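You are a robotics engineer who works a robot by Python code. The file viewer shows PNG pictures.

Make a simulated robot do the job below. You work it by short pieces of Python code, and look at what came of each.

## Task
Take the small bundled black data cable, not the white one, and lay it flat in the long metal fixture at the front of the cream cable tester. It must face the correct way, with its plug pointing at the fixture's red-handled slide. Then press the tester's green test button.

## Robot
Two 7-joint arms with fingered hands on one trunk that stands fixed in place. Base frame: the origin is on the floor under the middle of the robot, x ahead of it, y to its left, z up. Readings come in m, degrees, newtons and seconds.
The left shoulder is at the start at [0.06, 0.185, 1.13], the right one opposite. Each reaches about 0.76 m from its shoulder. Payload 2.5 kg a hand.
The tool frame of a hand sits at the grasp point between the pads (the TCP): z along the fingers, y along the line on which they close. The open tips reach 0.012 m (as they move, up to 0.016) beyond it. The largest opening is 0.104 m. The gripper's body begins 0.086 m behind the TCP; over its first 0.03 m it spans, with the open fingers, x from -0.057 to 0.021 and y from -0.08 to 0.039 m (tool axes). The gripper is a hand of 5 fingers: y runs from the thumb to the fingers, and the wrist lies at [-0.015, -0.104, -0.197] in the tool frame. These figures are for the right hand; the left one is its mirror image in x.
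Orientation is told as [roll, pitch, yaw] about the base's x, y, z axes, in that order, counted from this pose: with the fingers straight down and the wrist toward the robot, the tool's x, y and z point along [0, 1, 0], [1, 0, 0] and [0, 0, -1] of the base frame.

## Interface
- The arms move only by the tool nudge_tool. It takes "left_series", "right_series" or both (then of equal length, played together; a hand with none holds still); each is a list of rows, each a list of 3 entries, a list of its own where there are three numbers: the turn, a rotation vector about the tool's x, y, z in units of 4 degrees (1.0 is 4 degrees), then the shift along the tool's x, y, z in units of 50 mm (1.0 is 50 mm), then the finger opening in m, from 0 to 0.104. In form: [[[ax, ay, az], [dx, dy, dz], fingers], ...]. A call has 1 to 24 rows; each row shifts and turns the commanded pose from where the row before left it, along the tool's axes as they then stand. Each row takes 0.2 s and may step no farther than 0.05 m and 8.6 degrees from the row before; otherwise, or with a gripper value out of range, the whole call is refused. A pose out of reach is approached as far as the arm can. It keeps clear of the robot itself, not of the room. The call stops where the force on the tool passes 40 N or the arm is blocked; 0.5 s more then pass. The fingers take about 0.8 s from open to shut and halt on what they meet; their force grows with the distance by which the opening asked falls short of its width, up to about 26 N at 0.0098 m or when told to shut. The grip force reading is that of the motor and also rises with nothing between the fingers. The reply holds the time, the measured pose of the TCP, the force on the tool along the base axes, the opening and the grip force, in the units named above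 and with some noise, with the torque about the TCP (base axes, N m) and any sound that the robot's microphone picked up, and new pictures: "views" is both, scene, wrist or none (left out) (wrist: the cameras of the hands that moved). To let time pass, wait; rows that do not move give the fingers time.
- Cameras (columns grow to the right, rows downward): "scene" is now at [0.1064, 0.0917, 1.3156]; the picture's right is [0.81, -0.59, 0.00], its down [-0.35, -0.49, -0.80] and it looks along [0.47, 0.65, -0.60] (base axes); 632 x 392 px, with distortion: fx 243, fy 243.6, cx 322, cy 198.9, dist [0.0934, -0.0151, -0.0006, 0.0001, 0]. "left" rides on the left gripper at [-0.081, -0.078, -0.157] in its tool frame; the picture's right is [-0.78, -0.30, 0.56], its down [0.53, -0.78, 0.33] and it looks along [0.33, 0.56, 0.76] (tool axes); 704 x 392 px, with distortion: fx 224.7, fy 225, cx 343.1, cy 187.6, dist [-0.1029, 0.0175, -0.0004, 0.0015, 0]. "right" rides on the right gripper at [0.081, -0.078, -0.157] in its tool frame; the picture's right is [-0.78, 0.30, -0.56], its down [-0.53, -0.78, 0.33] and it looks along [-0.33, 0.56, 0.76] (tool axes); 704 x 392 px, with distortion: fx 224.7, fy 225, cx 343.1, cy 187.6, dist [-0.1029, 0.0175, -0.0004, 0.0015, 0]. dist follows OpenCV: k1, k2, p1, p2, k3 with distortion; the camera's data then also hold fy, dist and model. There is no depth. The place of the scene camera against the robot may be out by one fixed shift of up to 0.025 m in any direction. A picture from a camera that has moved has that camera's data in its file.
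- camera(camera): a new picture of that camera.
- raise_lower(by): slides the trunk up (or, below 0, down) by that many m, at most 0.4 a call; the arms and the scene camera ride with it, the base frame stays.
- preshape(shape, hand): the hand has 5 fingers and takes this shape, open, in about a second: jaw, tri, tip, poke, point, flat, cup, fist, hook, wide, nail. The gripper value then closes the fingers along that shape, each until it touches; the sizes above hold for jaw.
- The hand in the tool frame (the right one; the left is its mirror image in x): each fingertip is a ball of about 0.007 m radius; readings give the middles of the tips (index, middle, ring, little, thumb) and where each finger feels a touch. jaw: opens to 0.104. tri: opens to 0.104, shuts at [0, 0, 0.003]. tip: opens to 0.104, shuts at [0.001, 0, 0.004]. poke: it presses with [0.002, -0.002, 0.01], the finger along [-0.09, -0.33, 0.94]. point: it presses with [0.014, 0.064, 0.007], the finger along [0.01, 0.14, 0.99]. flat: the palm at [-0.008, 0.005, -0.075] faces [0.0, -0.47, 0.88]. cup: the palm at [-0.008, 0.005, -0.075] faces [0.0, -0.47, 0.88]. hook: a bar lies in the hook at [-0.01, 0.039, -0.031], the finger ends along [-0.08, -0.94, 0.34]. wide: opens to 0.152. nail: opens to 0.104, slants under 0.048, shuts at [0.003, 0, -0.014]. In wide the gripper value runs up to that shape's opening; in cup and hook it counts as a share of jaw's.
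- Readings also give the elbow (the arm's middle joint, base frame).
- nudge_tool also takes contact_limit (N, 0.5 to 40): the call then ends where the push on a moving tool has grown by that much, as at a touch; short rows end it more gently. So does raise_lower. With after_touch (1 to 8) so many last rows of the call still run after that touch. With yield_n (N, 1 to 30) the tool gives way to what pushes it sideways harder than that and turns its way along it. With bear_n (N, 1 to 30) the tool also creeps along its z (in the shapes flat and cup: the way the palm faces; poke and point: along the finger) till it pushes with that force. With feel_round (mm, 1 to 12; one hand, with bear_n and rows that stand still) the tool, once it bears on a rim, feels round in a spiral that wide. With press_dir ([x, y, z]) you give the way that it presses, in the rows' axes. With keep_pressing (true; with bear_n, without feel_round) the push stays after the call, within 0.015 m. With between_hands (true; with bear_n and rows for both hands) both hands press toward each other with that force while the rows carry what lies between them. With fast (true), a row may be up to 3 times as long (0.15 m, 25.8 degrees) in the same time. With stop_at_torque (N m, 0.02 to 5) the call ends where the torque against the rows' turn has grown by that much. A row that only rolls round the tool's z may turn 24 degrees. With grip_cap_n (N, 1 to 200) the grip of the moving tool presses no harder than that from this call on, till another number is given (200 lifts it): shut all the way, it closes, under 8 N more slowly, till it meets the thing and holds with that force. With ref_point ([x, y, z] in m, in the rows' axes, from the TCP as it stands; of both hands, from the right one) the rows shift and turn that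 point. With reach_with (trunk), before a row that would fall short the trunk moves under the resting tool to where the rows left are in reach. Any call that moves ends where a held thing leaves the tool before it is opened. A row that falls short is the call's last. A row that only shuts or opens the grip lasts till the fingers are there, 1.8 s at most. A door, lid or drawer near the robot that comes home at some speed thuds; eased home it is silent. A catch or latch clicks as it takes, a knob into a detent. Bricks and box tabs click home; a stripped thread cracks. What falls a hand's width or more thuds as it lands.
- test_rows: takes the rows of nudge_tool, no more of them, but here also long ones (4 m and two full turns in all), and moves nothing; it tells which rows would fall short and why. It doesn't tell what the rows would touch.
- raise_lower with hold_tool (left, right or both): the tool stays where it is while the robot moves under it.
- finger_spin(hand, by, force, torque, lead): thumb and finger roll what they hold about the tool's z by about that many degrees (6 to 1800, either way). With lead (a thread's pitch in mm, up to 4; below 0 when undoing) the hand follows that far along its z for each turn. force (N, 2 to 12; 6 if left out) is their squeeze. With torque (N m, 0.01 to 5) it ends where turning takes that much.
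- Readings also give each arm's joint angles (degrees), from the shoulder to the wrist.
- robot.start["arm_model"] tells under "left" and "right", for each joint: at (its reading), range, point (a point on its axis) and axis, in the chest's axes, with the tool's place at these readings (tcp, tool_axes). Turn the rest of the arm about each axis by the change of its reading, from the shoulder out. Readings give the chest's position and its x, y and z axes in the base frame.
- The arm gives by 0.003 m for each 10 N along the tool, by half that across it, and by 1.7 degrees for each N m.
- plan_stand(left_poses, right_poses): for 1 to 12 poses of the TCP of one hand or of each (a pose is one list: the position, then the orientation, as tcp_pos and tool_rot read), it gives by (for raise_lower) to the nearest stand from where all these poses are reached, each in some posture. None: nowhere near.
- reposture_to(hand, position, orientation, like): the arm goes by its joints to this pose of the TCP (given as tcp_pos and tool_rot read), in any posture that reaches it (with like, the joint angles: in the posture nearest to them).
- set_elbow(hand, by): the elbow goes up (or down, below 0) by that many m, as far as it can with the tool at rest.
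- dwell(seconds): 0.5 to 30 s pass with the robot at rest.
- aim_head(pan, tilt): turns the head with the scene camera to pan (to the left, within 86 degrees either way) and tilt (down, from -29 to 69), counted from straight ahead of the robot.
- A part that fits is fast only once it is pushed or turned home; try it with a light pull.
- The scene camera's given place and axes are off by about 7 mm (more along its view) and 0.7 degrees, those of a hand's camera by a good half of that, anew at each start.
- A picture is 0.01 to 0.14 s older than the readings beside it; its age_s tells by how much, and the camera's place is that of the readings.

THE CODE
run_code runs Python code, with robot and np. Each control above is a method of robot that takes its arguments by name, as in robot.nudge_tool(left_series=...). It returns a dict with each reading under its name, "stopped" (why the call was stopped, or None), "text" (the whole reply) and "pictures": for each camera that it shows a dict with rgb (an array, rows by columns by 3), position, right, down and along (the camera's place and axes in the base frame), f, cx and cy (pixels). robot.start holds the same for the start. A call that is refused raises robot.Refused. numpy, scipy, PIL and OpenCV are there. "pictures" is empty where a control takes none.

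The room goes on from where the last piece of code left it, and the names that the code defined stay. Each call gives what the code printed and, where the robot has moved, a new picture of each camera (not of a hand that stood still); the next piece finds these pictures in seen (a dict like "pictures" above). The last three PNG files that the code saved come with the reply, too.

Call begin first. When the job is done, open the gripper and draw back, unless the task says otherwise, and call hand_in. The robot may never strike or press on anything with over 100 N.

Request:
begin()

```text
The code runs in /workdir/runs/start0.
clock: 0.0
left_tcp_pos: [0.3355, 0.4131, 1.0239]
left_tool_rot: [0.0, 0.0, -0.1]
left_force: [-0.3, -0.2, 0.9]
left_ft_torque: [-0.01, -0.01, -0.03]
left_gripper_width: 0.1037
left_grasp_force: 0.1
left_shape: jaw
left_fingertips: [[-0.0066, 0.0576, 0.0032], [0.0109, 0.0592, 0.0043], [0.0276, 0.0601, -0.0004], [0.0431, 0.0571, -0.019], [-0.0004, -0.0587, 0.0019]]
left_joint angles: [-3.8, 62.8, 50.8, 117.1, 74.5, -104.8, 5.4]
left_elbow: [0.0631, 0.4317, 1.022]
right_tcp_pos: [0.5381, 0.0298, 1.0881]
right_tool_rot: [0.0, 0.0, 0.0]
right_force: [0.1, -0.2, 0.2]
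right_ft_torque: [0.01, 0.02, 0.01]
right_gripper_width: 0.1036
right_grasp_force: 0.0
right_shape: jaw
right_fingertips: [[0.0061, 0.0576, 0.0032], [-0.0104, 0.0585, 0.0036], [-0.0281, 0.0588, -0.0001], [-0.0434, 0.0566, -0.0185], [-0.0005, -0.0598, 0.0018]]
right_joint angles: [83.0, -4.6, -40.7, 72.5, 27.1, -110.3, 43.3]
right_elbow: [0.3282, -0.1466, 1.109]
trunk travel left (down, up): [-0.525, 0.415]
chest position: [-0.0004, 0.0006, 1.1308]
chest axes: [[1.0, 0.0, 0.0], [0.0, 1.0, 0.0], [0.0, 0.0, 1.0]]
head pan, tilt: [54.1, 37.2]
at 0 s; pictures: scene, right, left
```

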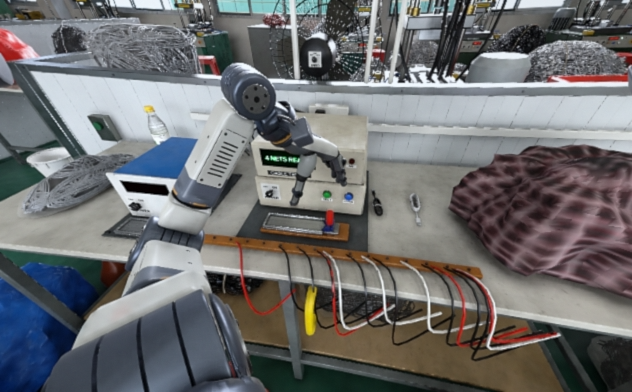

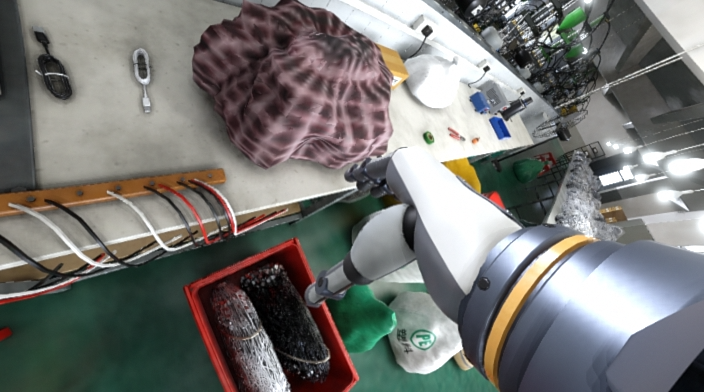

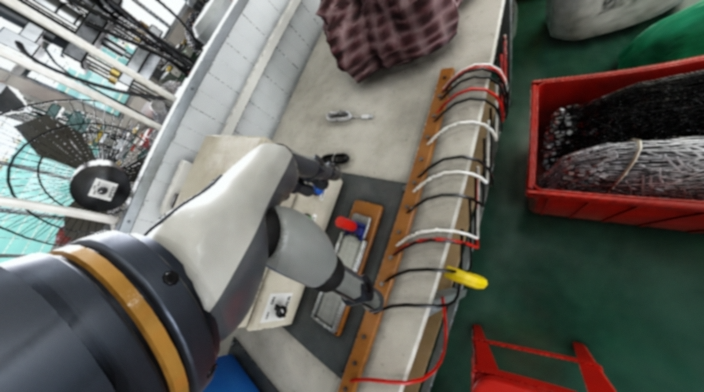

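```python
import numpy as np, cv2
from PIL import Image
s=robot.start
print(s.keys())
for k,p in s['pictures'].items():
    print(k,{a:(b if a!='rgb' else b.shape) for a,b in p.items()})
print(s['arm_model'])
def save(p,name,crop=None,sc=2):
    im=p['rgb'] if isinstance(p,dict) else p
    if crop: im=im[crop[1]:crop[3],crop[0]:crop[2]]
    im=cv2.resize(im,None,fx=sc,fy=sc,interpolation=cv2.INTER_CUBIC)
    Image.fromarray(im).save(name)
save(s['pictures']['scene'],'a.png',(220,100,460,300),5)
save(s['pictures']['right'],'b.png',(0,0,240,200),5)
save(s['pictures']['left'],'c.png',(240,80,480,380),4)
```

```text
dict_keys(['stopped', 'text', 'clock', 'left_tcp_pos', 'left_tool_rot', 'left_force', 'left_ft_torque', 'left_gripper_width', 'left_grasp_force', 'left_shape', 'left_fingertips', 'left_joint angles', 'left_elbow', 'right_tcp_pos', 'right_tool_rot', 'right_force', 'right_ft_torque', 'right_gripper_width', 'right_grasp_force', 'right_shape', 'right_fingertips', 'right_joint angles', 'right_elbow', 'trunk travel left (down, up)', 'chest position', 'chest axes', 'head pan, tilt', 'pictures', 'arm_model'])
scene {'position': array([0.1064, 0.0917, 1.3156]), 'right': array([ 0.8097, -0.5868,  0.    ]), 'down': array([-0.3544, -0.489 , -0.7971]), 'along': array([ 0.4677,  0.6454, -0.6039]), 'f': 243.0, 'cx': 322.0, 'cy': 198.9, 'fy': 243.6, 'dist': array([ 0.0934, -0.0151, -0.0006,  0.0001,  0.    ]), 'model': 'radial', 'age_s': 0.029, 'rgb': (392, 632, 3)}
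right {'position': array([0.4616, 0.1101, 1.2446]), 'right': array([ 0.2969, -0.7766,  0.5556]), 'down': array([-0.7782, -0.534 , -0.3307]), 'along': array([ 0.5536, -0.3342, -0.7628]), 'f': 224.7, 'cx': 343.1, 'cy': 187.6, 'fy': 225.0, 'dist': array([-0.1029,  0.0175, -0.0004,  0.0015,  0.    ]), 'model': 'radial', 'age_s': 0.041, 'rgb': (392, 704, 3)}
left {'position': array([0.2586, 0.3316, 1.1802]), 'right': array([-0.296 , -0.7767, -0.5558]), 'down': array([-0.7771,  0.5343, -0.3327]), 'along': array([ 0.5555,  0.3334, -0.7617]), 'f': 224.7, 'cx': 343.1, 'cy': 187.6, 'fy': 225.0, 'dist': array([-0.1029,  0.0175, -0.0004,  0.0015,  0.    ]), 'model': 'radial', 'age_s': 0.026, 'rgb': (392, 704, 3)}
{'left': {'at': [-3.77, 62.8, 50.83, 117.14, 74.54, -104.81, 5.36], 'range': [[-66.0, 170.0], [-23.0, 147.0], [-147.0, 147.0], [2.0, 144.0], [-164.0, 164.0], [-115.0, 115.0], [-172.0, 172.0]], 'point': [[0.06, 0.1262, 0.0], [0.06, 0.185, 0.0], [0.0576, 0.257, -0.0369], [0.0654, 0.4322, -0.1102], [0.1222, 0.4438, -0.0473], [0.2309, 0.4278, 0.0912], [0.264, 0.4278, 0.0473]], 'axis': [[0.0, -1.0, 0.0], [0.9978, 0.0, -0.0657], [0.03, -0.8894, 0.4561], [0.7366, -0.2887, -0.6116], [-0.615, 0.0904, -0.7834], [-0.0749, -0.9956, -0.0561], [-0.6017, 0.0002, 0.7987]], 'slides': [False, False, False, False, False, False, False], 'tcp': [0.3353, 0.4127, -0.106], 'tool_axes': [[0.0002, 1.0, -0.0001], [1.0, -0.0002, -0.0001], [-0.0001, -0.0001, -1.0]]}, 'right': {'at': [83.01, -4.57, -40.7, 72.49, 27.09, -110.27, 43.34], 'range': [[-66.0, 170.0], [-23.0, 147.0], [-147.0, 147.0], [2.0, 144.0], [-164.0, 164.0], [-115.0, 115.0], [-172.0, 172.0]], 'point': [[0.06, -0.1262, 0.0], [0.06, -0.185, 0.0], [0.1402, -0.1785, -0.0098], [0.328, -0.1505, -0.0176], [0.3746, -0.0993, 0.0327], [0.4341, 0.0145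, 0.1542], [0.4672, 0.0145, 0.1103]], 'axis': [[0.0, -1.0, 0.0], [-0.1216, 0.0, -0.9926], [0.9894, 0.0797, -0.1212], [0.1393, -0.7558, 0.6399], [0.3365, 0.6438, 0.6872], [0.5481, -0.7273, 0.4131], [0.6018, -0.0001, -0.7987]], 'slides': [False, False, False, False, False, False, False], 'tcp': [0.5385, 0.0295, -0.043], 'tool_axes': [[0.0001, 1.0, 0.0], [1.0, -0.0001, 0.0], [0.0, 0.0, -1.0]]}}
at 0 s; pictures: a.png, b.png, c.png
```

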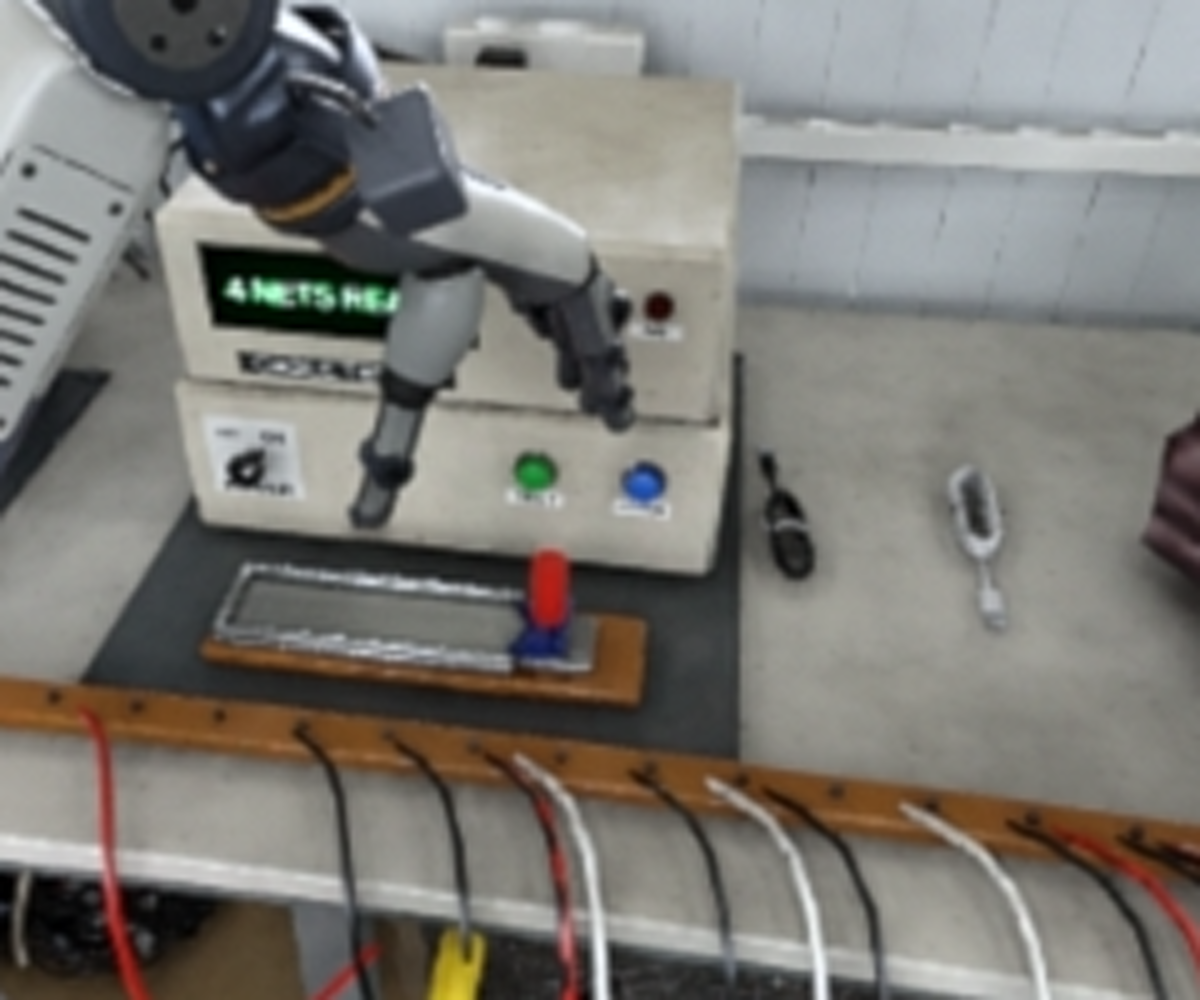

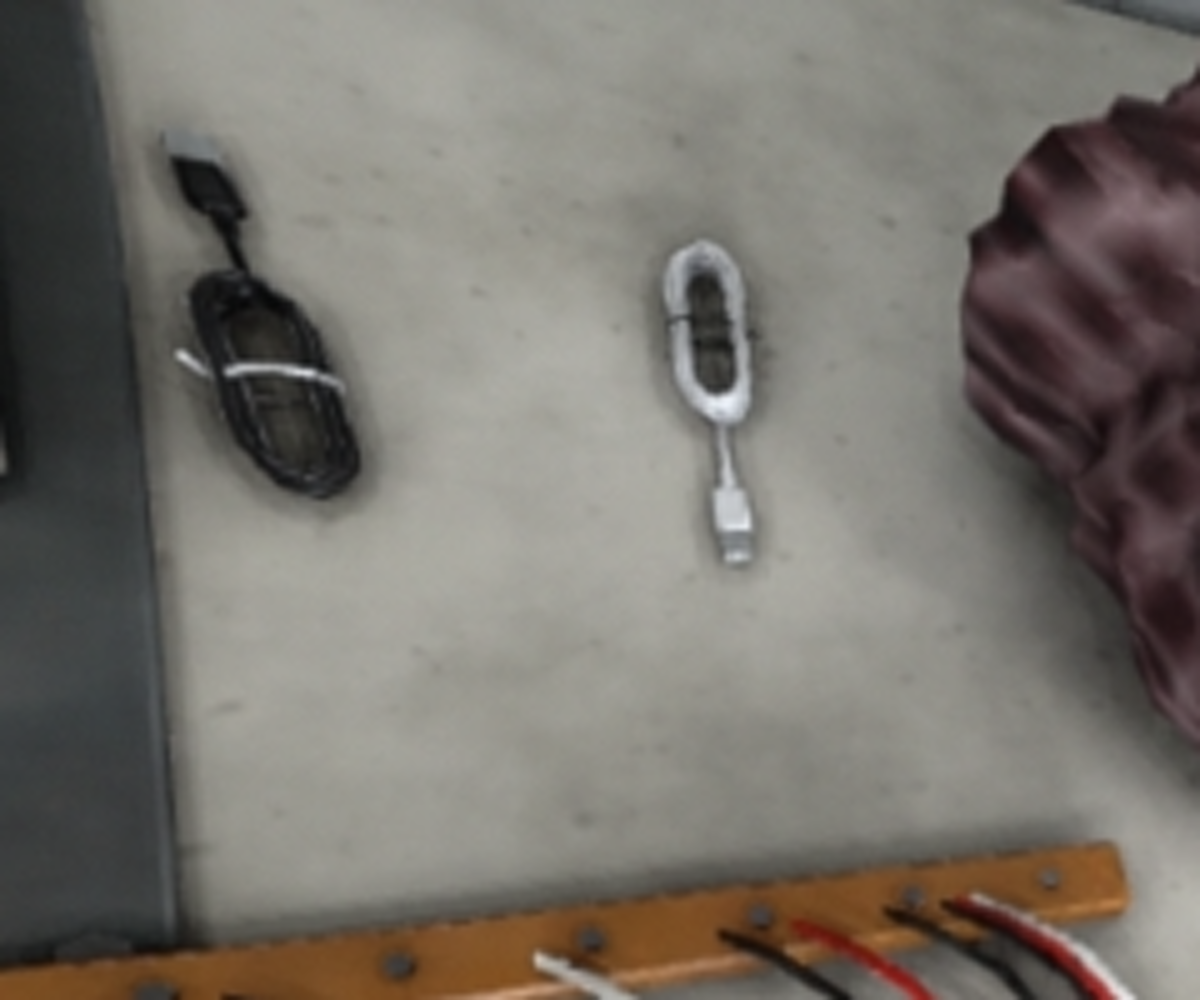

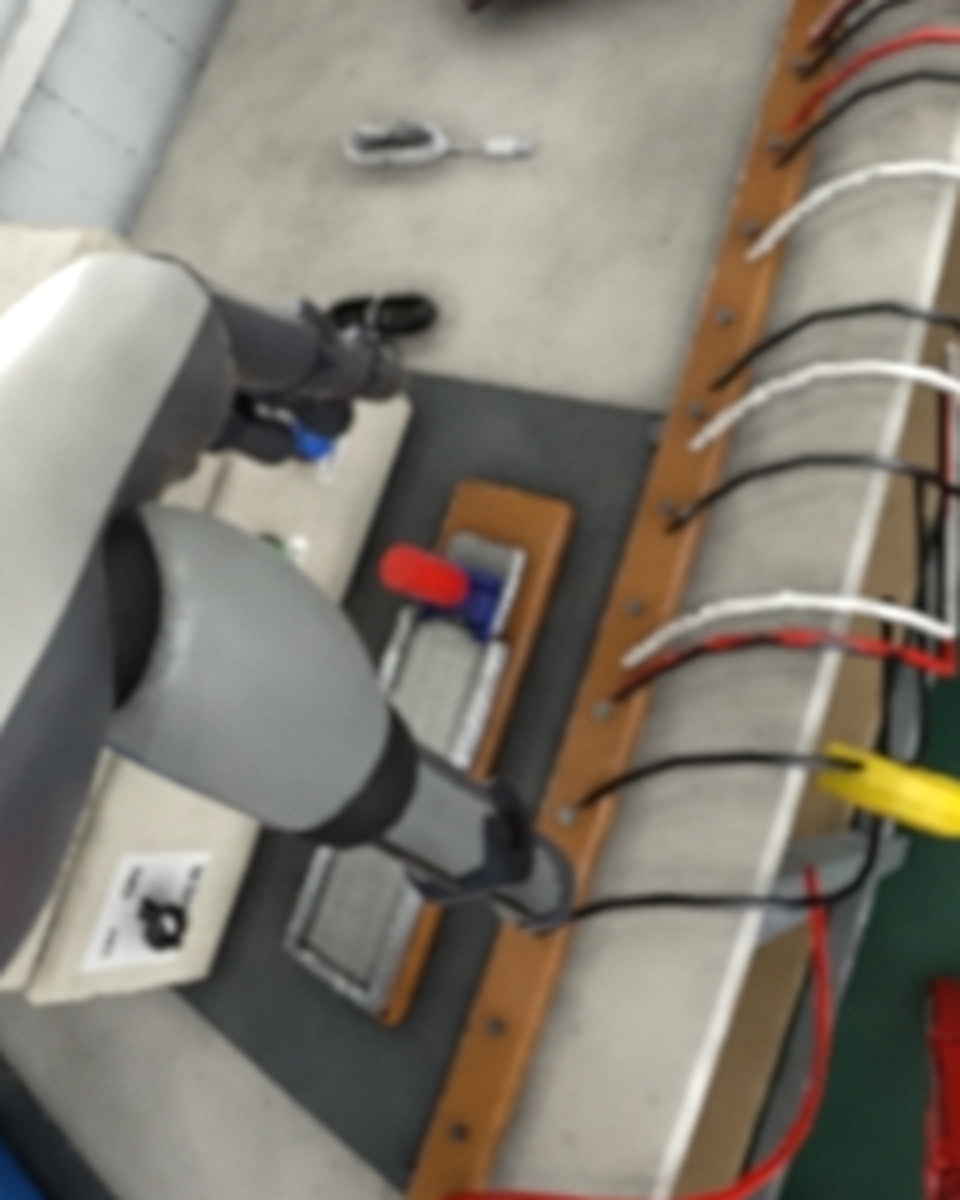

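```python
from scipy.spatial.transform import Rotation as Rot
def ray(p,u,v):
    K=np.array([[p['f'],0,p['cx']],[0,p['fy'],p['cy']],[0,0,1.]])
    n=cv2.undistortPointsIter(np.array([[[u,v]]],float),K,np.array(p['dist']),None,None,(cv2.TERM_CRITERIA_COUNT|cv2.TERM_CRITERIA_EPS,100,1e-9))[0,0]
    d=p['right']*n[0]+p['down']*n[1]+p['along']
    return np.array(p['position']),d/np.linalg.norm(d)
def onz(p,u,v,z):
    o,d=ray(p,u,v); return o+d*(z-o[2])/d[2]
def tri(*obs):
    A=np.zeros((3,3));b=np.zeros(3);rs=[ray(*o) for o in obs]
    for o,d in rs:
        M=np.eye(3)-np.outer(d,d);A+=M;b+=M@o
    x=np.linalg.solve(A,b)
    return x.round(4),[round(float(np.linalg.norm(np.cross(x-o,d))),4) for o,d in rs]
def proj(p,X):
    X=np.atleast_2d(X)-p['position']
    c=np.stack([X@p['right'],X@p['down'],X@p['along']],1)
    K=np.array([[p['f'],0,p['cx']],[0,p['fy'],p['cy']],[0,0,1.]])
    return cv2.projectPoints(c,np.zeros(3),np.zeros(3),K,np.array(p['dist']))[0][:,0]
S0,R0,L0=[s['pictures'][k] for k in ('scene','right','left')]
def cs(x,y,x0=220,y0=100,k=5): return (x0+(x+.5)/k-.5,y0+(y+.5)/k-.5)
print('white plug',tri((S0,*cs(995,625)),(R0,*cs(738,560,0,0)),(L0,*cs(533,148,240,80,4))))
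print('white end',tri((S0,*cs(966,468)),(R0,*cs(702,243,0,0)),(L0,*cs(345,148,240,80,4))))
print('black end',tri((S0,*cs(797,575)),(R0,*cs(322,492,0,0)),(L0,*cs(435,313,240,80,4))))
print('black plug',tri((S0,*cs(764,452)),(R0,*cs(200,160,0,0))))
print('red top',tri((S0,*cs(549,558)),(L0,*cs(395,567,240,80,4))))
print('wood corner',tri((S0,*cs(643,620)),(L0,*cs(460,483,240,80,4))))
print('wood corner2',tri((S0,*cs(641,690)),(L0,*cs(570,503,240,80,4))))
print('metal left back',tri((S0,*cs(245,567)),(L0,*cs(288,943,240,80,4))))
print('metal left front',tri((S0,*cs(215,630)),(L0,*cs(378,1010,240,80,4))))
print('blue btn',tri((S0,*cs(644,483)),(L0,*cs(313,440,240,80,4))))
print('green btn',tri((S0,*cs(535,472)),(L0,*cs(275,548,240,80,4))))
print('knob',tri((S0,*cs(245,468)),(L0,*cs(163,925,240,80,4))))
```

```text
white plug (array([0.6849, 0.3649, 0.7768]), [0.0115, 0.01, 0.0029])
white end (array([0.8012, 0.4781, 0.7808]), [0.0126, 0.0112, 0.0022])
black end (array([0.6212, 0.4691, 0.7763]), [0.0124, 0.01, 0.0027])
black plug (array([0.7123, 0.5904, 0.7689]), [0.0121, 0.0121])
red top (array([0.4164, 0.4848, 0.8955]), [0.0005, 0.0005])
wood corner (array([0.4776, 0.4738, 0.8247]), [0.0009, 0.0009])
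wood corner2 (array([0.4327, 0.4252, 0.8345]), [0.0012, 0.0012])
metal left back (array([0.311 , 0.6412, 0.8308]), [0.0061, 0.0061])
metal left front (array([0.2716, 0.5986, 0.8333]), [0.0056, 0.0056])
blue btn (array([0.4953, 0.5026, 0.8984]), [0.0026, 0.0026])
green btn (array([0.4296, 0.5131, 0.9312]), [0.0023, 0.0023])
knob (array([0.3313, 0.6692, 0.8789]), [0.0062, 0.0062])
at 0 s; pictures: none, as the robot has not moved
```

```python
print('white plug',tri((R0,*cs(738,560,0,0)),(L0,*cs(533,148,240,80,4))))
print('white end',tri((R0,*cs(702,243,0,0)),(L0,*cs(345,148,240,80,4))))
print('black end',tri((R0,*cs(322,492,0,0)),(L0,*cs(435,313,240,80,4))))
print('rail corner',tri((R0,224,169),(L0,442,68)))
for z in (0.76,0.78,0.8):
    print(z,'plug tip',onz(R0,*cs(190,135,0,0),z).round(3),'coil top',onz(R0,*cs(228,272,0,0),z).round(3),'coil end',onz(R0,*cs(322,492,0,0),z).round(3))
for yaw in (-45,0,45,90,135):
    for pos in ([0.64,0.51,0.79],[0.35,0.57,0.82]):
        try:
            r=robot.plan_stand(left_poses=[pos+[0,0,yaw]])
            print(yaw,pos,r['text'])
        except Exception as e: print(yaw,e)
```

```text
white plug (array([0.6921, 0.3634, 0.763 ]), [0.0027, 0.0027])
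white end (array([0.8089, 0.4783, 0.7682]), [0.0041, 0.0041])
black end (array([0.6262, 0.4683, 0.7647]), [0.0027, 0.0027])
rail corner (array([0.6697, 0.1736, 0.7763]), [0.0025, 0.0025])
0.76 plug tip [0.719 0.591 0.76 ] coil top [0.679 0.546 0.76 ] coil end [0.626 0.469 0.76 ]
0.78 plug tip [0.708 0.571 0.78 ] coil top [0.67  0.528 0.78 ] coil end [0.619 0.454 0.78 ]
0.8 plug tip [0.697 0.551 0.8  ] coil top [0.661 0.51  0.8  ] coil end [0.612 0.439 0.8  ]
-45 [0.64, 0.51, 0.79] by: None
-45 [0.35, 0.57, 0.82] by: None
0 [0.64, 0.51, 0.79] by: None
0 [0.35, 0.57, 0.82] by: -0.1
45 [0.64, 0.51, 0.79] by: None
45 [0.35, 0.57, 0.82] by: 0.0
90 [0.64, 0.51, 0.79] by: None
90 [0.35, 0.57, 0.82] by: 0.0
135 [0.64, 0.51, 0.79] by: None
135 [0.35, 0.57, 0.82] by: -0.1
at 0 s; pictures: scene
```

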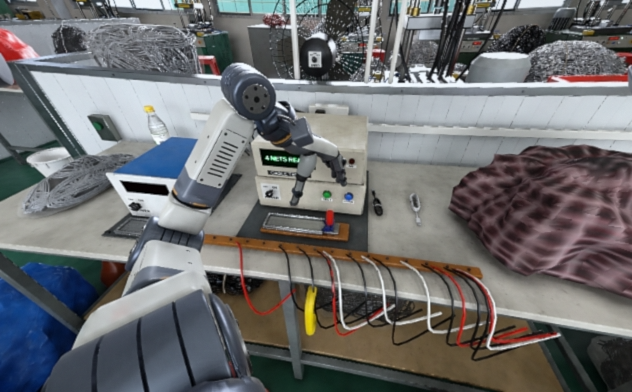

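```python
from scipy.optimize import least_squares
AM=s['arm_model']
RZ=np.array([[0,1,0],[1,0,0],[0,0,-1.]]).T
def Rrpy(r): return Rot.from_euler('xyz',r,degrees=True).as_matrix()@RZ
def rpyR(R): return Rot.from_matrix(R@RZ.T).as_euler('xyz',degrees=True)
def fk(q,hand='left',chest=np.array([0,0,1.1308]),pts=False):
    m=AM[hand];R=np.eye(3);t=np.zeros(3);P=[]
    for i in range(7):
        a=np.array(m['axis'][i]);a/=np.linalg.norm(a);p=np.array(m['point'][i])
        P.append(R@p+t+chest)
        Ri=Rot.from_rotvec(a*np.radians(q[i]-m['at'][i])).as_matrix()
        t=R@(p-Ri@p)+t;R=R@Ri
    pos=R@np.array(m['tcp'])+t+chest;Rt=R@np.array(m['tool_axes']).T
    return (pos,Rt,np.array(P)) if pts else (pos,Rt)
def ik(pos,R,hand='left',cz=None,q0=None,n=6,marg=3,seed=0):
    m=AM[hand];lo=np.array(m['range'])[:,0]+marg;hi=np.array(m['range'])[:,1]-marg
    rng=np.random.default_rng(seed);out=[]
    for k in range(n):
        q=np.clip(np.array(q0 if q0 is not None else m['at'],float),lo+.1,hi-.1) if k==0 else rng.uniform(lo,hi)
        def f(x):
            p,Rt=fk(x[:7],hand,np.array([0,0,cz if cz is not None else x[7]/100]))
            return np.r_[(p-pos)*100,Rot.from_matrix(Rt@R.T).as_rotvec()*30]
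        r=least_squares(f,np.r_[q,105],bounds=(np.r_[lo,85],np.r_[hi,140]),max_nfev=60)
        out.append((np.linalg.norm(r.fun),r.x))
    out.sort(key=lambda a:a[0]);return out
p,R,P=fk(s['left_joint angles'],pts=True);print(p,rpyR(R));print(P.round(3))
print('wrist in tool',((P[5]-p)@R).round(3),((P[6]-p)@R).round(3))
# max shoulder-wrist distance
for e in (2,10,20,30,40):
    q=list(s['left_joint angles']);q[3]=e
    p,R,P=fk(q,pts=True);print(e,np.linalg.norm(P[5]-P[1]))
for yaw in (-37,53,143):
  for tilt in (20,30,40,50):
    a=np.radians(53);ax=np.array([np.sin(a),-np.cos(a),0])
    R=Rot.from_rotvec(ax*np.radians(tilt)).as_matrix()@Rrpy([0,0,yaw])
    r=robot.plan_stand(left_poses=[[0.652,0.507,0.77]+list(rpyR(R))])
    print(yaw,tilt,R[:,2].round(2),r['text'])
```

```text
[0.3353217  0.41286353 1.02450435] [-0.03624164  0.06041631  0.06203911]
[[0.06  0.126 1.131]
 [0.06  0.185 1.131]
 [0.058 0.257 1.094]
 [0.065 0.432 1.021]
 [0.122 0.444 1.083]
 [0.231 0.428 1.222]
 [0.264 0.428 1.178]]
wrist in tool [ 0.015 -0.104 -0.197] [ 0.015 -0.071 -0.153]
2 0.5305253344507429
10 0.5313811550289939
20 0.528812382455358
30 0.5222204820576529
40 0.511655678222234
-37 20 [ 0.21  0.27 -0.94] by: None
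-37 30 [ 0.3   0.4  -0.87] by: None
-37 40 [ 0.39  0.51 -0.77] by: None
-37 50 [ 0.46  0.61 -0.64] by: -0.2
53 20 [ 0.21  0.27 -0.94] by: None
53 30 [ 0.3   0.4  -0.87] by: -0.2
53 40 [ 0.39  0.51 -0.77] by: -0.3
53 50 [ 0.46  0.61 -0.64] by: -0.3
143 20 [ 0.21  0.27 -0.94] by: None
143 30 [ 0.3   0.4  -0.87] by: None
143 40 [ 0.39  0.51 -0.77] by: None
143 50 [ 0.46  0.61 -0.64] by: None
at 0 s; pictures: scene
```

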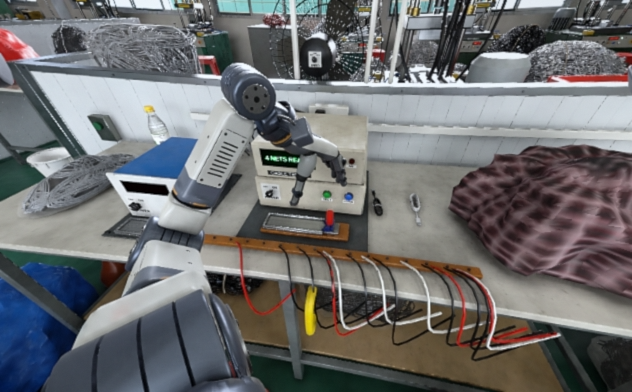

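```python
def ortho(p,z,c,ang,w,h,res=0.001,grid=0.05,lab=True):
    # picture up = direction ang (deg) ; centre c
    a=np.radians(ang);n=np.array([np.cos(a),np.sin(a)]);t=np.array([np.sin(a),-np.cos(a)])
    W,H=int(w/res),int(h/res)
    uu,vv=np.meshgrid((np.arange(W)-W/2)*res,(H/2-np.arange(H))*res)
    XY=np.array(c)[:2]+uu[...,None]*t+vv[...,None]*n
    X=np.dstack([XY,np.full(uu.shape,z)])-p['position']
    zc=X@p['along'];x=X@p['right']/zc;y=X@p['down']/zc
    k1,k2,p1,p2,k3=p['dist'];r2=x*x+y*y;f=1+k1*r2+k2*r2*r2
    xd=x*f+2*p1*x*y+p2*(r2+2*x*x);yd=y*f+p1*(r2+2*y*y)+2*p2*x*y
    mu=(xd*p['f']+p['cx']).astype(np.float32);mv=(yd*p['fy']+p['cy']).astype(np.float32)
    mu[(zc<0.02)|(r2>5)]=-100
    im=cv2.remap(p['rgb'],mu,mv,cv2.INTER_CUBIC)
    if grid:
        ct=np.array(c)[:2]@t;cn=np.array(c)[:2]@n
        ov=im.copy()
        for g in np.arange(np.ceil((ct-w/2)/grid),(ct+w/2)/grid):
            u=int(round(W/2+(g*grid-ct)/res));cv2.line(ov,(u,0),(u,H),(0,255,255),1)
            cv2.putText(im,'%.2f'%(g*grid),(u+2,12),0,0.4,(255,255,0),1);cv2.putText(ov,'%.2f'%(g*grid),(u+2,12),0,0.4,(255,255,0),1)
        for g in np.arange(np.ceil((cn-h/2)/grid),(cn+h/2)/grid):
            v=int(round(H/2-(g*grid-cn)/res));cv2.line(ov,(0,v),(W,v),(0,255,255),1)
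            cv2.putText(im,'%.2f'%(g*grid),(2,v-2),0,0.4,(255,255,0),1);cv2.putText(ov,'%.2f'%(g*grid),(2,v-2),0,0.4,(255,255,0),1)
        im=cv2.addWeighted(im,0.7,ov,0.3,0)
    return im
for nm,p in (('a',S0),('b',R0),('c',L0)):
    Image.fromarray(ortho(p,0.765,(0.52,0.52),45,1.0,0.7)).save(nm+'.png')
```

```text
at 0 s; pictures: a.png, b.png, c.png
```

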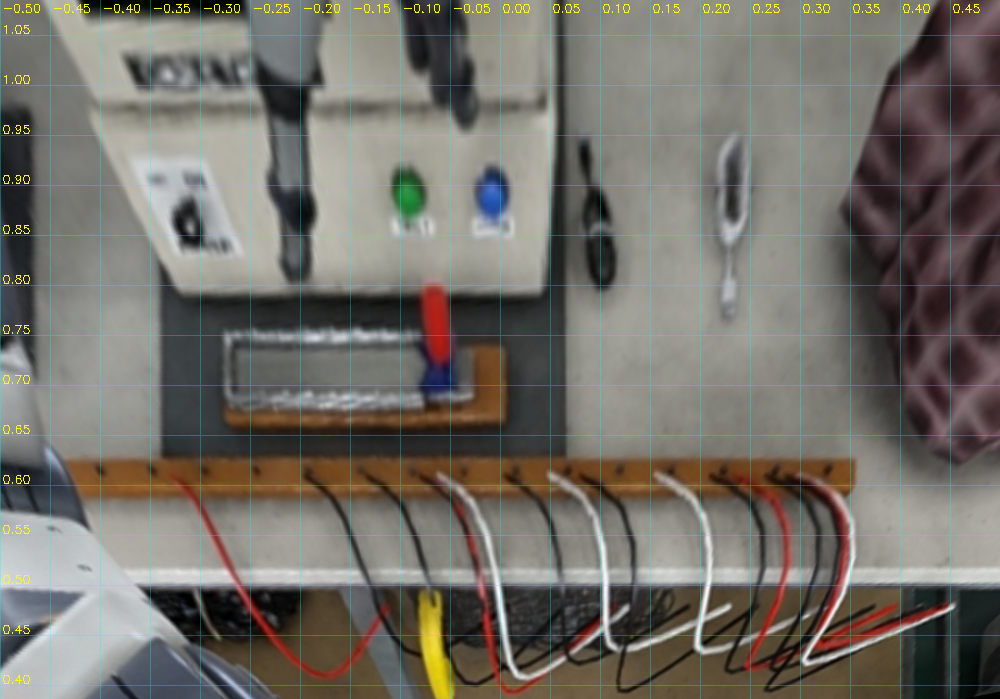

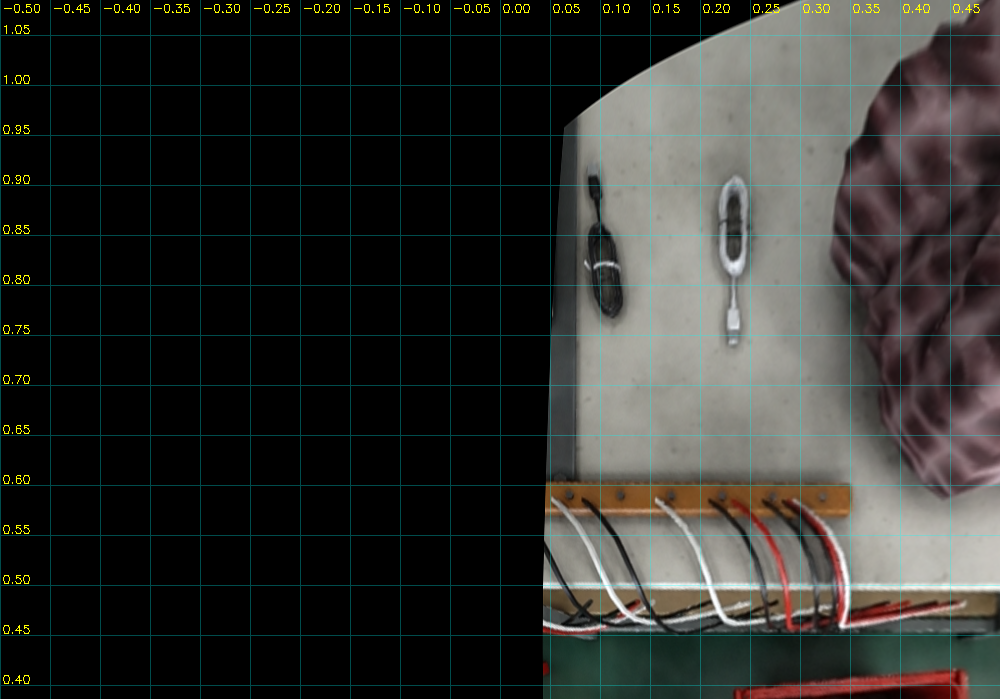

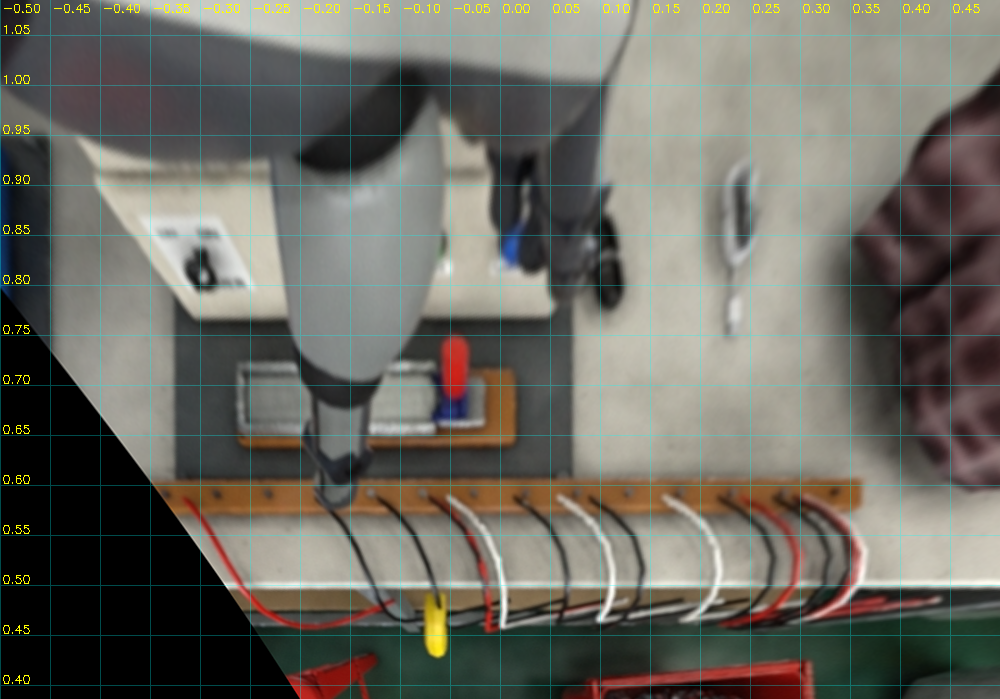

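```python
T_=np.array([1,-1,0])/2**.5;N_=np.array([1,1,0])/2**.5;Z_=np.array([0,0,1.])
def W(t,n,z): return t*T_+n*N_+z*Z_
def TN(p): p=np.array(p);return np.array([p@T_,p@N_,p[2]]).round(4)
def Ryt(yaw,tilt=0,side=0):
    # yaw, fingers leaning forward (toward tool y) by tilt, and toward tool -x by side
    return Rrpy([0,0,yaw])@Rot.from_euler('x',-tilt,degrees=True).as_matrix()@Rot.from_euler('y',-side,degrees=True).as_matrix()
last=dict(s)
OP={'left':0.104,'right':0.104}
def upd(r):
    global last
    last={**last,**r};return r
def pose(h='left'): return np.array(last[h+'_tcp_pos']),Rrpy(last[h+'_tool_rot'])
def mkrows(p0,R0,p1,R1,op,step=0.025,ang=6,nmin=1):
    rv=Rot.from_matrix(R0.T@R1).as_rotvec(degrees=True)
    n=int(max(nmin,np.ceil(np.linalg.norm(p1-p0)/step),np.ceil(np.linalg.norm(rv)/ang)))
    rows=[];R=R0.copy();dR=Rot.from_rotvec(rv/n,degrees=True).as_matrix()
    for i in range(n):
        rows.append([[float(a) for a in rv/n/4],[float(a) for a in R.T@(p1-p0)/n/0.05],float(op)]);R=R@dR
    return rows
def rep(h='left'):
    p,R=pose(h)
    print(h,'tnz',TN(p),'rpy',last[h+'_tool_rot'],'F',last[h+'_force'],'w',last[h+'_gripper_width'],'gf',last[h+'_grasp_force'],'elb',TN(last[h+'_elbow']),'q',last[h+'_joint angles'],'chest',last['chest position'][2],'stop',last['stopped'])
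def go(p1,R1=None,h='left',op=None,step=0.025,ang=6,hold=0,test=False,nmin=1,**kw):
    p0,R0=pose(h)
    if R1 is None:R1=R0
    if p1 is None:p1=p0
    if op is None: op=OP[h]
    rows=mkrows(p0,R0,np.array(p1),R1,op,step,ang,nmin)+[[[0,0,0],[0,0,0],op]]*hold
    if test:
        r=robot.test_rows(**{h+'_series':rows[:24]});print(len(rows),r['text']);return r
    OP[h]=op
    for i in range(0,len(rows),24):
        r=upd(robot.nudge_tool(**{h+'_series':rows[i:i+24]},**kw))
        if r['stopped']:break
    rep(h);return r
print(Ryt(45,20)[:,2],Ryt(45,0,20)[:,2])
print(TN(pose()[0]),TN(pose('right')[0]))
go(W(0.14,0.68,1.0),Ryt(45,15),test=True)
r=go(W(0.14,0.68,1.0),Ryt(45,15))
print(r['text'])
```

```text
[ 0.24184476  0.24184476 -0.93969262] [ 0.24184476 -0.24184476 -0.93969262]
[-0.0549  0.5293  1.0239] [0.3594 0.4016 1.0881]
10 every row is in reach
left fingertips at the last pose, as now bent (base frame): [[0.624, 0.418, 1.012], [0.613, 0.431, 1.011], [0.601, 0.442, 1.016], [0.585, 0.448, 1.033], [0.54, 0.342, 0.983]]
left tnz [0.1415 0.6806 0.9976] rpy [-0.1, -15.0, 45.1] F [0.0, 0.2, -0.4] w 0.1037 gf 0.0 elb [-0.0888  0.4124  1.2537] q [-49.0, 139.0, 29.9, 85.5, 66.3, -57.1, 95.7] chest 1.1297 stop None
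clock: 2.7
left_tcp_pos: [0.5813, 0.3812, 0.9976]
left_tool_rot: [-0.1, -15.0, 45.1]
left_force: [0.0, 0.2, -0.4]
left_ft_torque: [0.02, -0.02, -0.02]
left_gripper_width: 0.1037
left_grasp_force: 0.0
left_shape: jaw
left_fingertips: [[-0.0066, 0.0576, 0.0032], [0.0109, 0.0592, 0.0043], [0.0276, 0.0601, -0.0004], [0.0431, 0.0571, -0.019], [-0.0004, -0.0587, 0.0019]]
left_joint angles: [-49.0, 139.0, 29.9, 85.5, 66.3, -57.1, 95.7]
left_elbow: [0.2288, 0.3544, 1.2537]
right_tcp_pos: [0.538, 0.0298, 1.0882]
right_tool_rot: [0.0, 0.0, 0.0]
right_force: [-0.5, -1.0, 0.3]
right_ft_torque: [0.01, 0.02, 0.04]
right_gripper_width: 0.1036
right_grasp_force: 0.0
right_shape: jaw
right_fingertips: [[0.0061, 0.0576, 0.0032], [-0.0104, 0.0585, 0.0036], [-0.0281, 0.0588, -0.0001], [-0.0434, 0.0566, -0.0185], [-0.0005, -0.0598, 0.0018]]
right_joint angles: [83.1, -4.6, -40.7, 72.4, 27.1, -110.3, 43.3]
right_elbow: [0.3282, -0.1466, 1.109]
left joints allow a turn about the tool's z of: [40.0, -40.0]
trunk travel left (down, up): [-0.525, 0.415]
chest position: [-0.0012, -0.0002, 1.1297]
chest axes: [[1.0, -0.0001, 0.0], [0.0001, 1.0, 0.0], [0.0, 0.0, 1.0]]
head pan, tilt: [54.1, 37.2]
at 3 s; pictures: scene, left
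```

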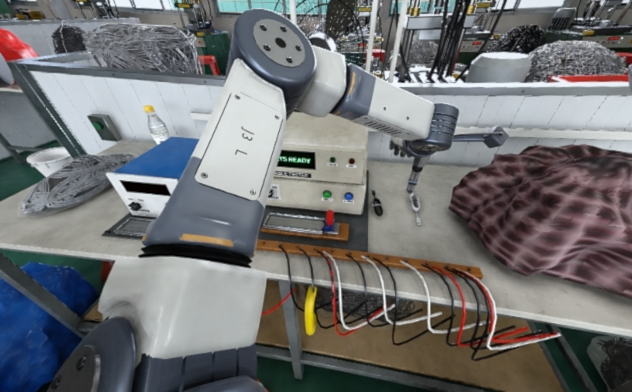

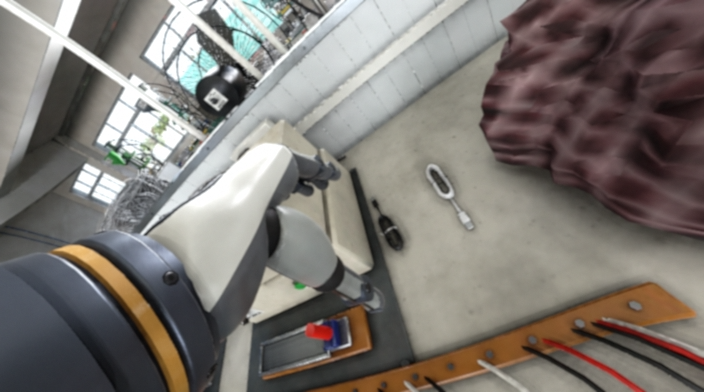

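```python
L1=seen['left'];S1=seen['scene']
r=upd(robot.raise_lower(by=-0.13));rep();rep('right')
L2=robot.camera(camera='left')['pictures']['left']
S2=robot.camera(camera='scene')['pictures']['scene']
R2=robot.camera(camera='right')['pictures']['right']
save(L2,'a.png',(200,130,520,392),4)
Image.fromarray(ortho(L2,0.765,W(0.0,0.75,0),45,0.6,0.45,0.0005)).save('b.png')
Image.fromarray(ortho(L1,0.765,W(0.0,0.75,0),45,0.6,0.45,0.0005)).save('c.png')
```

```text
left tnz [0.1403 0.6798 0.8687] rpy [-0.1, -15.0, 45.1] F [0.1, 0.4, 0.4] w 0.1037 gf 0.0 elb [-0.0918  0.4128  1.1229] q [-49.3, 138.2, 31.0, 85.6, 65.7, -57.7, 95.2] chest 0.9997 stop None
right tnz [0.3597 0.4017 0.9573] rpy [0.0, 0.0, 0.0] F [0.3, -0.1, -0.3] w 0.1036 gf 0.1 elb [0.3385 0.1261 0.9808] q [83.0, -4.6, -40.6, 72.5, 27.0, -110.3, 43.3] chest 0.9997 stop None
at 5 s; pictures: scene, right, left, a.png, b.png, c.png
```

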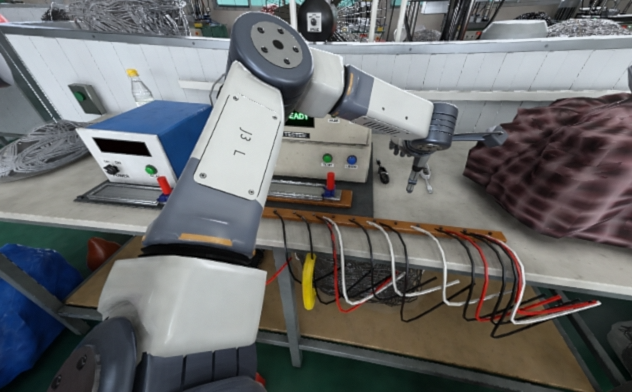

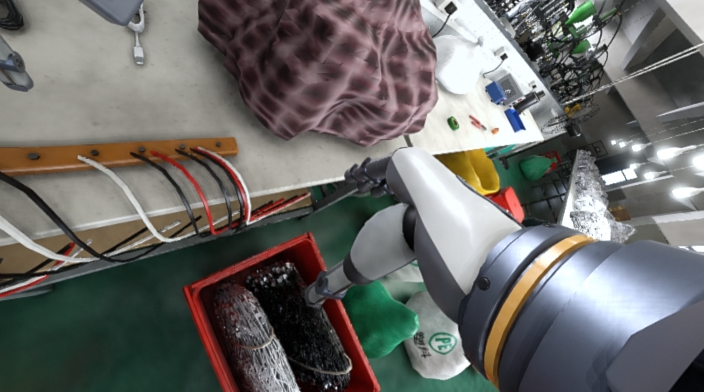

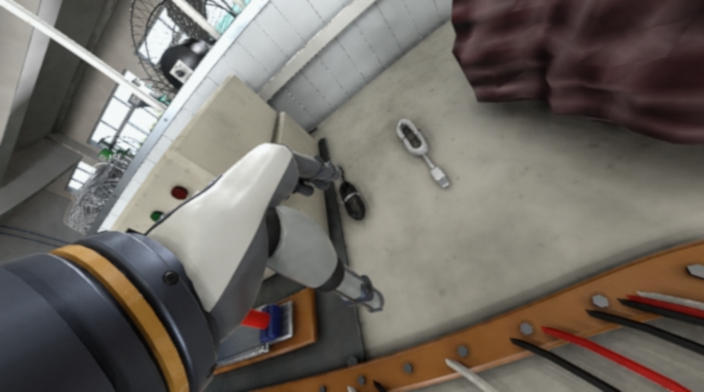

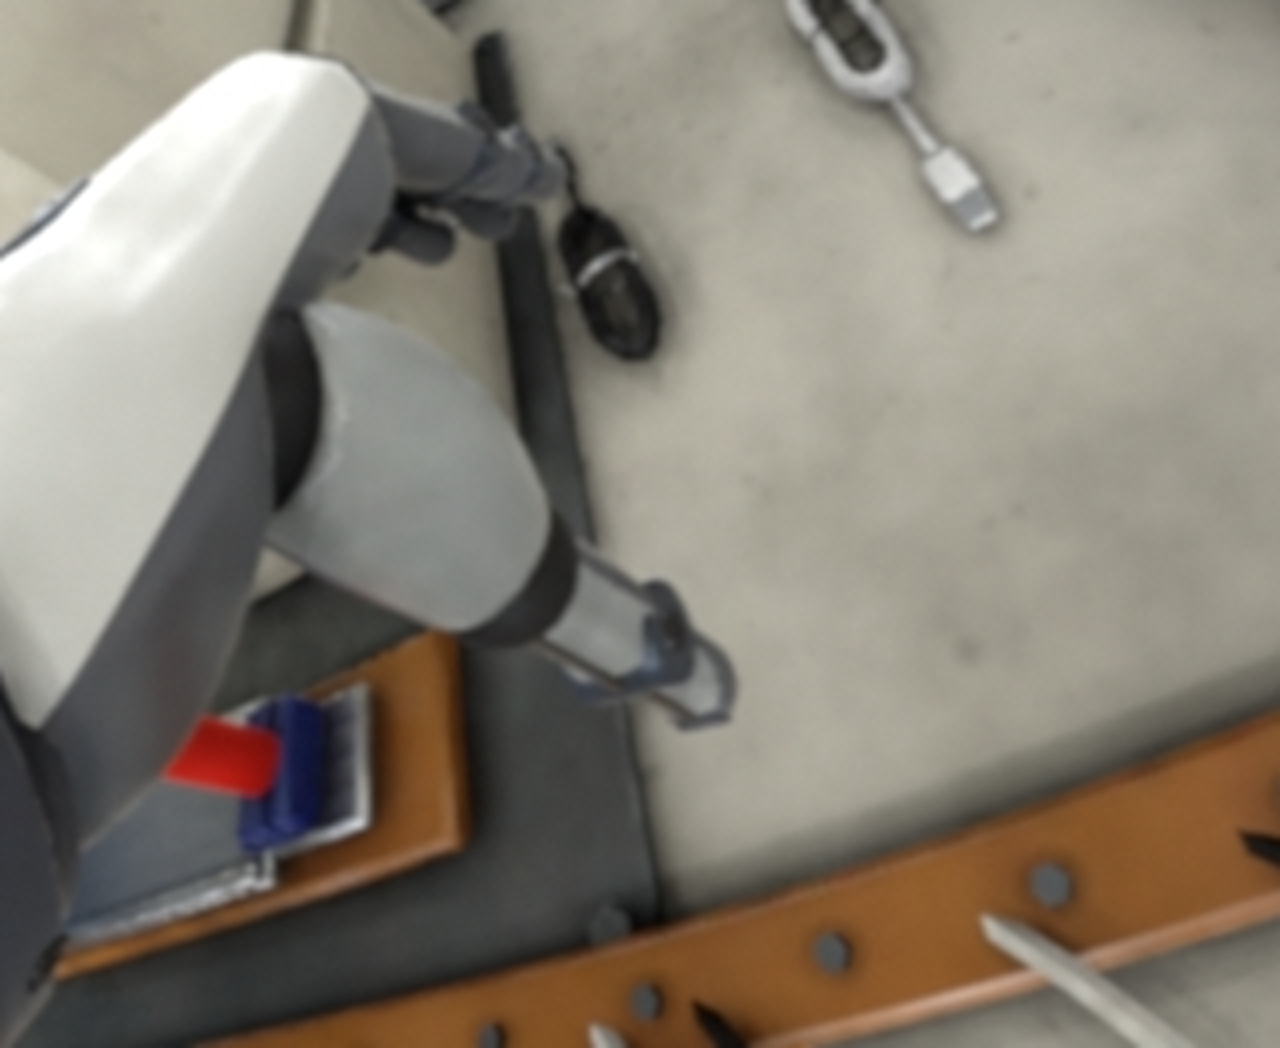

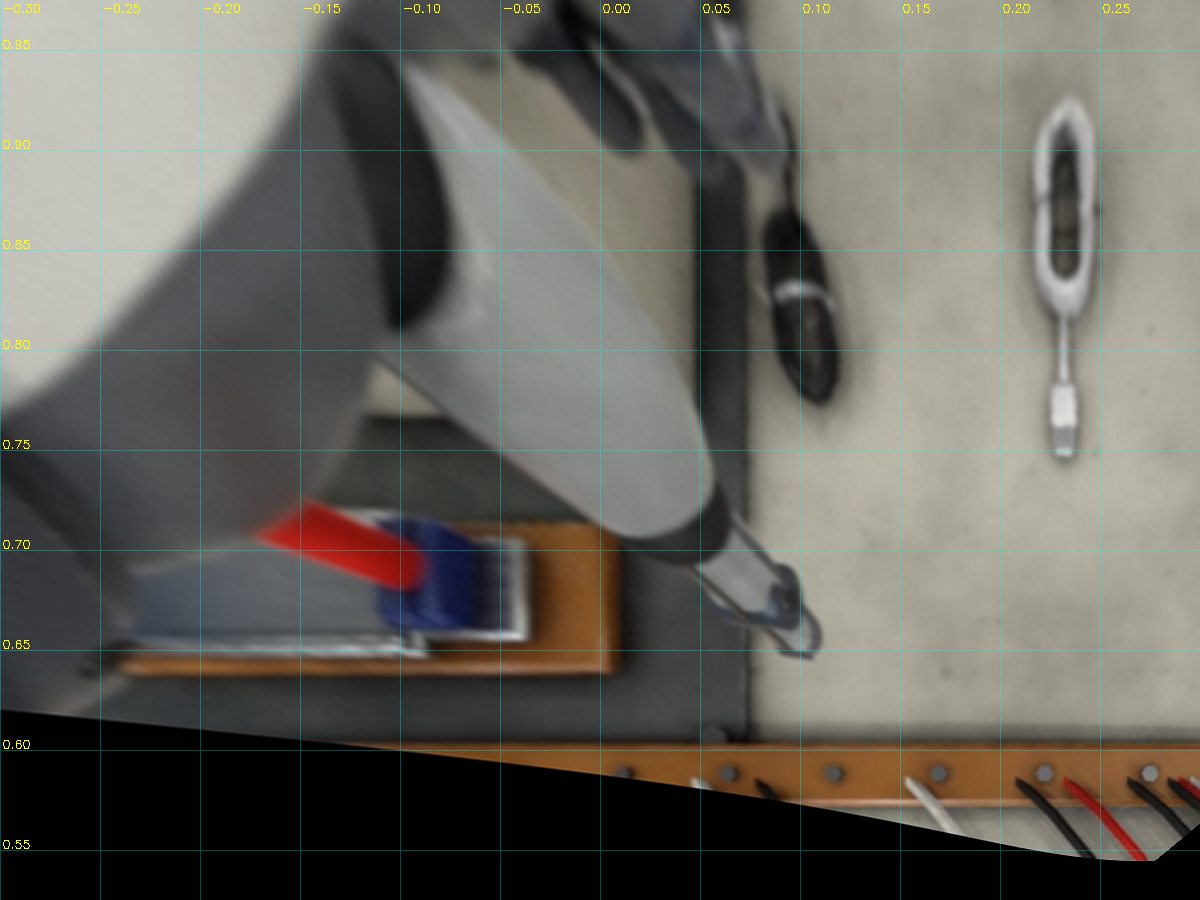

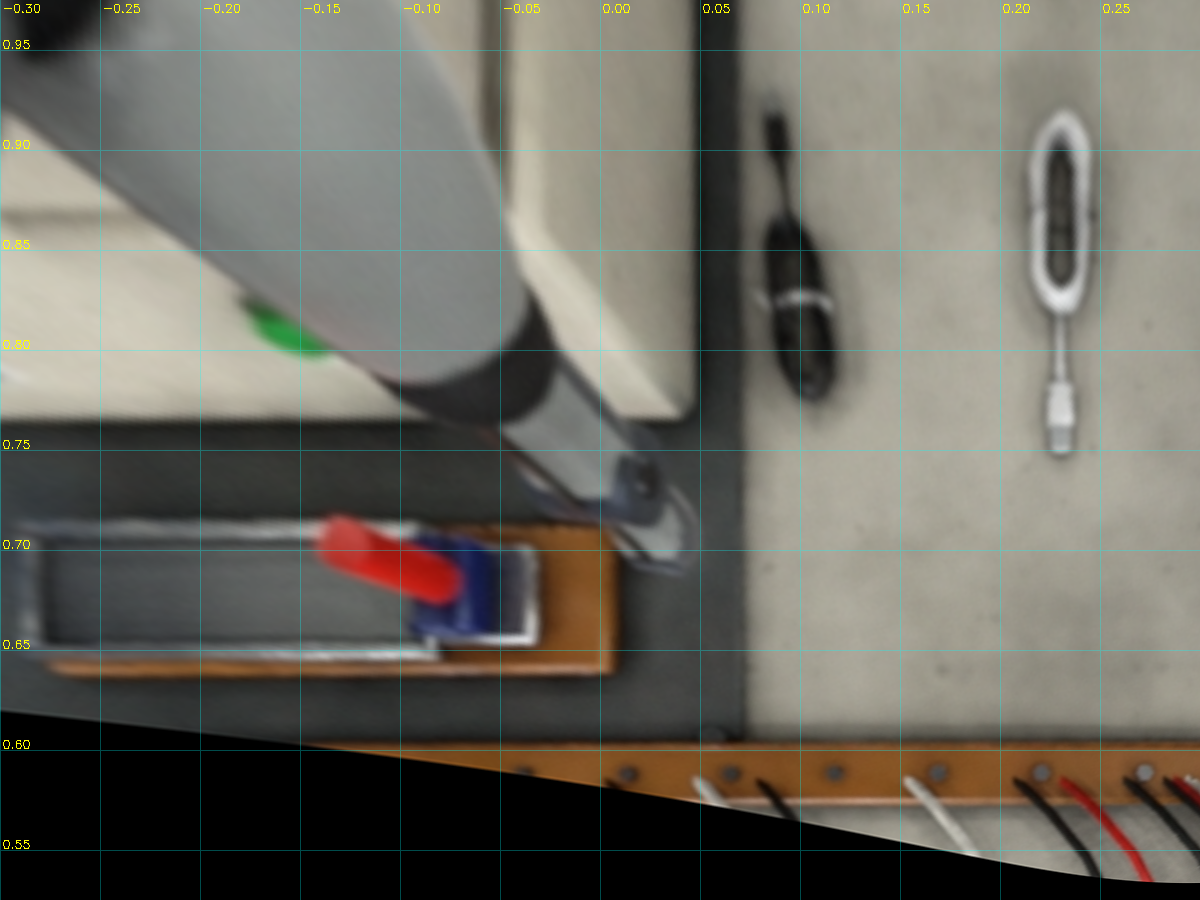

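```python
VL={'L0':L0,'L1':L1,'L2':L2}
def snap(name,h='left'):
    p=robot.camera(camera=h)['pictures'][h];VL[name]=p;return p
go(W(0.10,0.62,0.92),Ryt(45,0))
go(W(-0.10,0.60,0.92),Ryt(55,0));snap('L3')
go(W(-0.24,0.60,0.90),Ryt(70,0));snap('L4')
save(VL['L3'],'a.png',None,2);save(VL['L4'],'b.png',None,2)
Image.fromarray(ortho(VL['L4'],0.78,W(-0.12,0.70,0),45,0.4,0.25,0.00033)).save('c.png')
```

```text
left tnz [0.0993 0.6195 0.92  ] rpy [0.1, -0.2, 45.0] F [1.1, 0.4, -0.1] w 0.1037 gf 0.1 elb [-0.1462  0.3949  1.1416] q [-34.6, 130.5, 33.3, 90.7, 86.3, -69.9, 75.7] chest 0.9997 stop None
left tnz [-0.0986  0.6001  0.9201] rpy [-0.1, 0.1, 54.7] F [0.0, -0.1, -0.1] w 0.1037 gf 0.0 elb [-0.256   0.3792  0.9477] q [10.2, 75.9, 28.7, 108.3, 50.1, -111.6, 49.6] chest 0.9997 stop None
left tnz [-0.2404  0.5996  0.9   ] rpy [0.0, 0.1, 70.2] F [-0.6, 0.3, -0.1] w 0.1037 gf 0.1 elb [-0.2699  0.3447  0.8959] q [-8.4, 63.6, 62.2, 102.8, 32.0, -114.5, 31.9] chest 0.9998 stop None
at 10 s; pictures: scene, left, a.png, b.png, c.png
```

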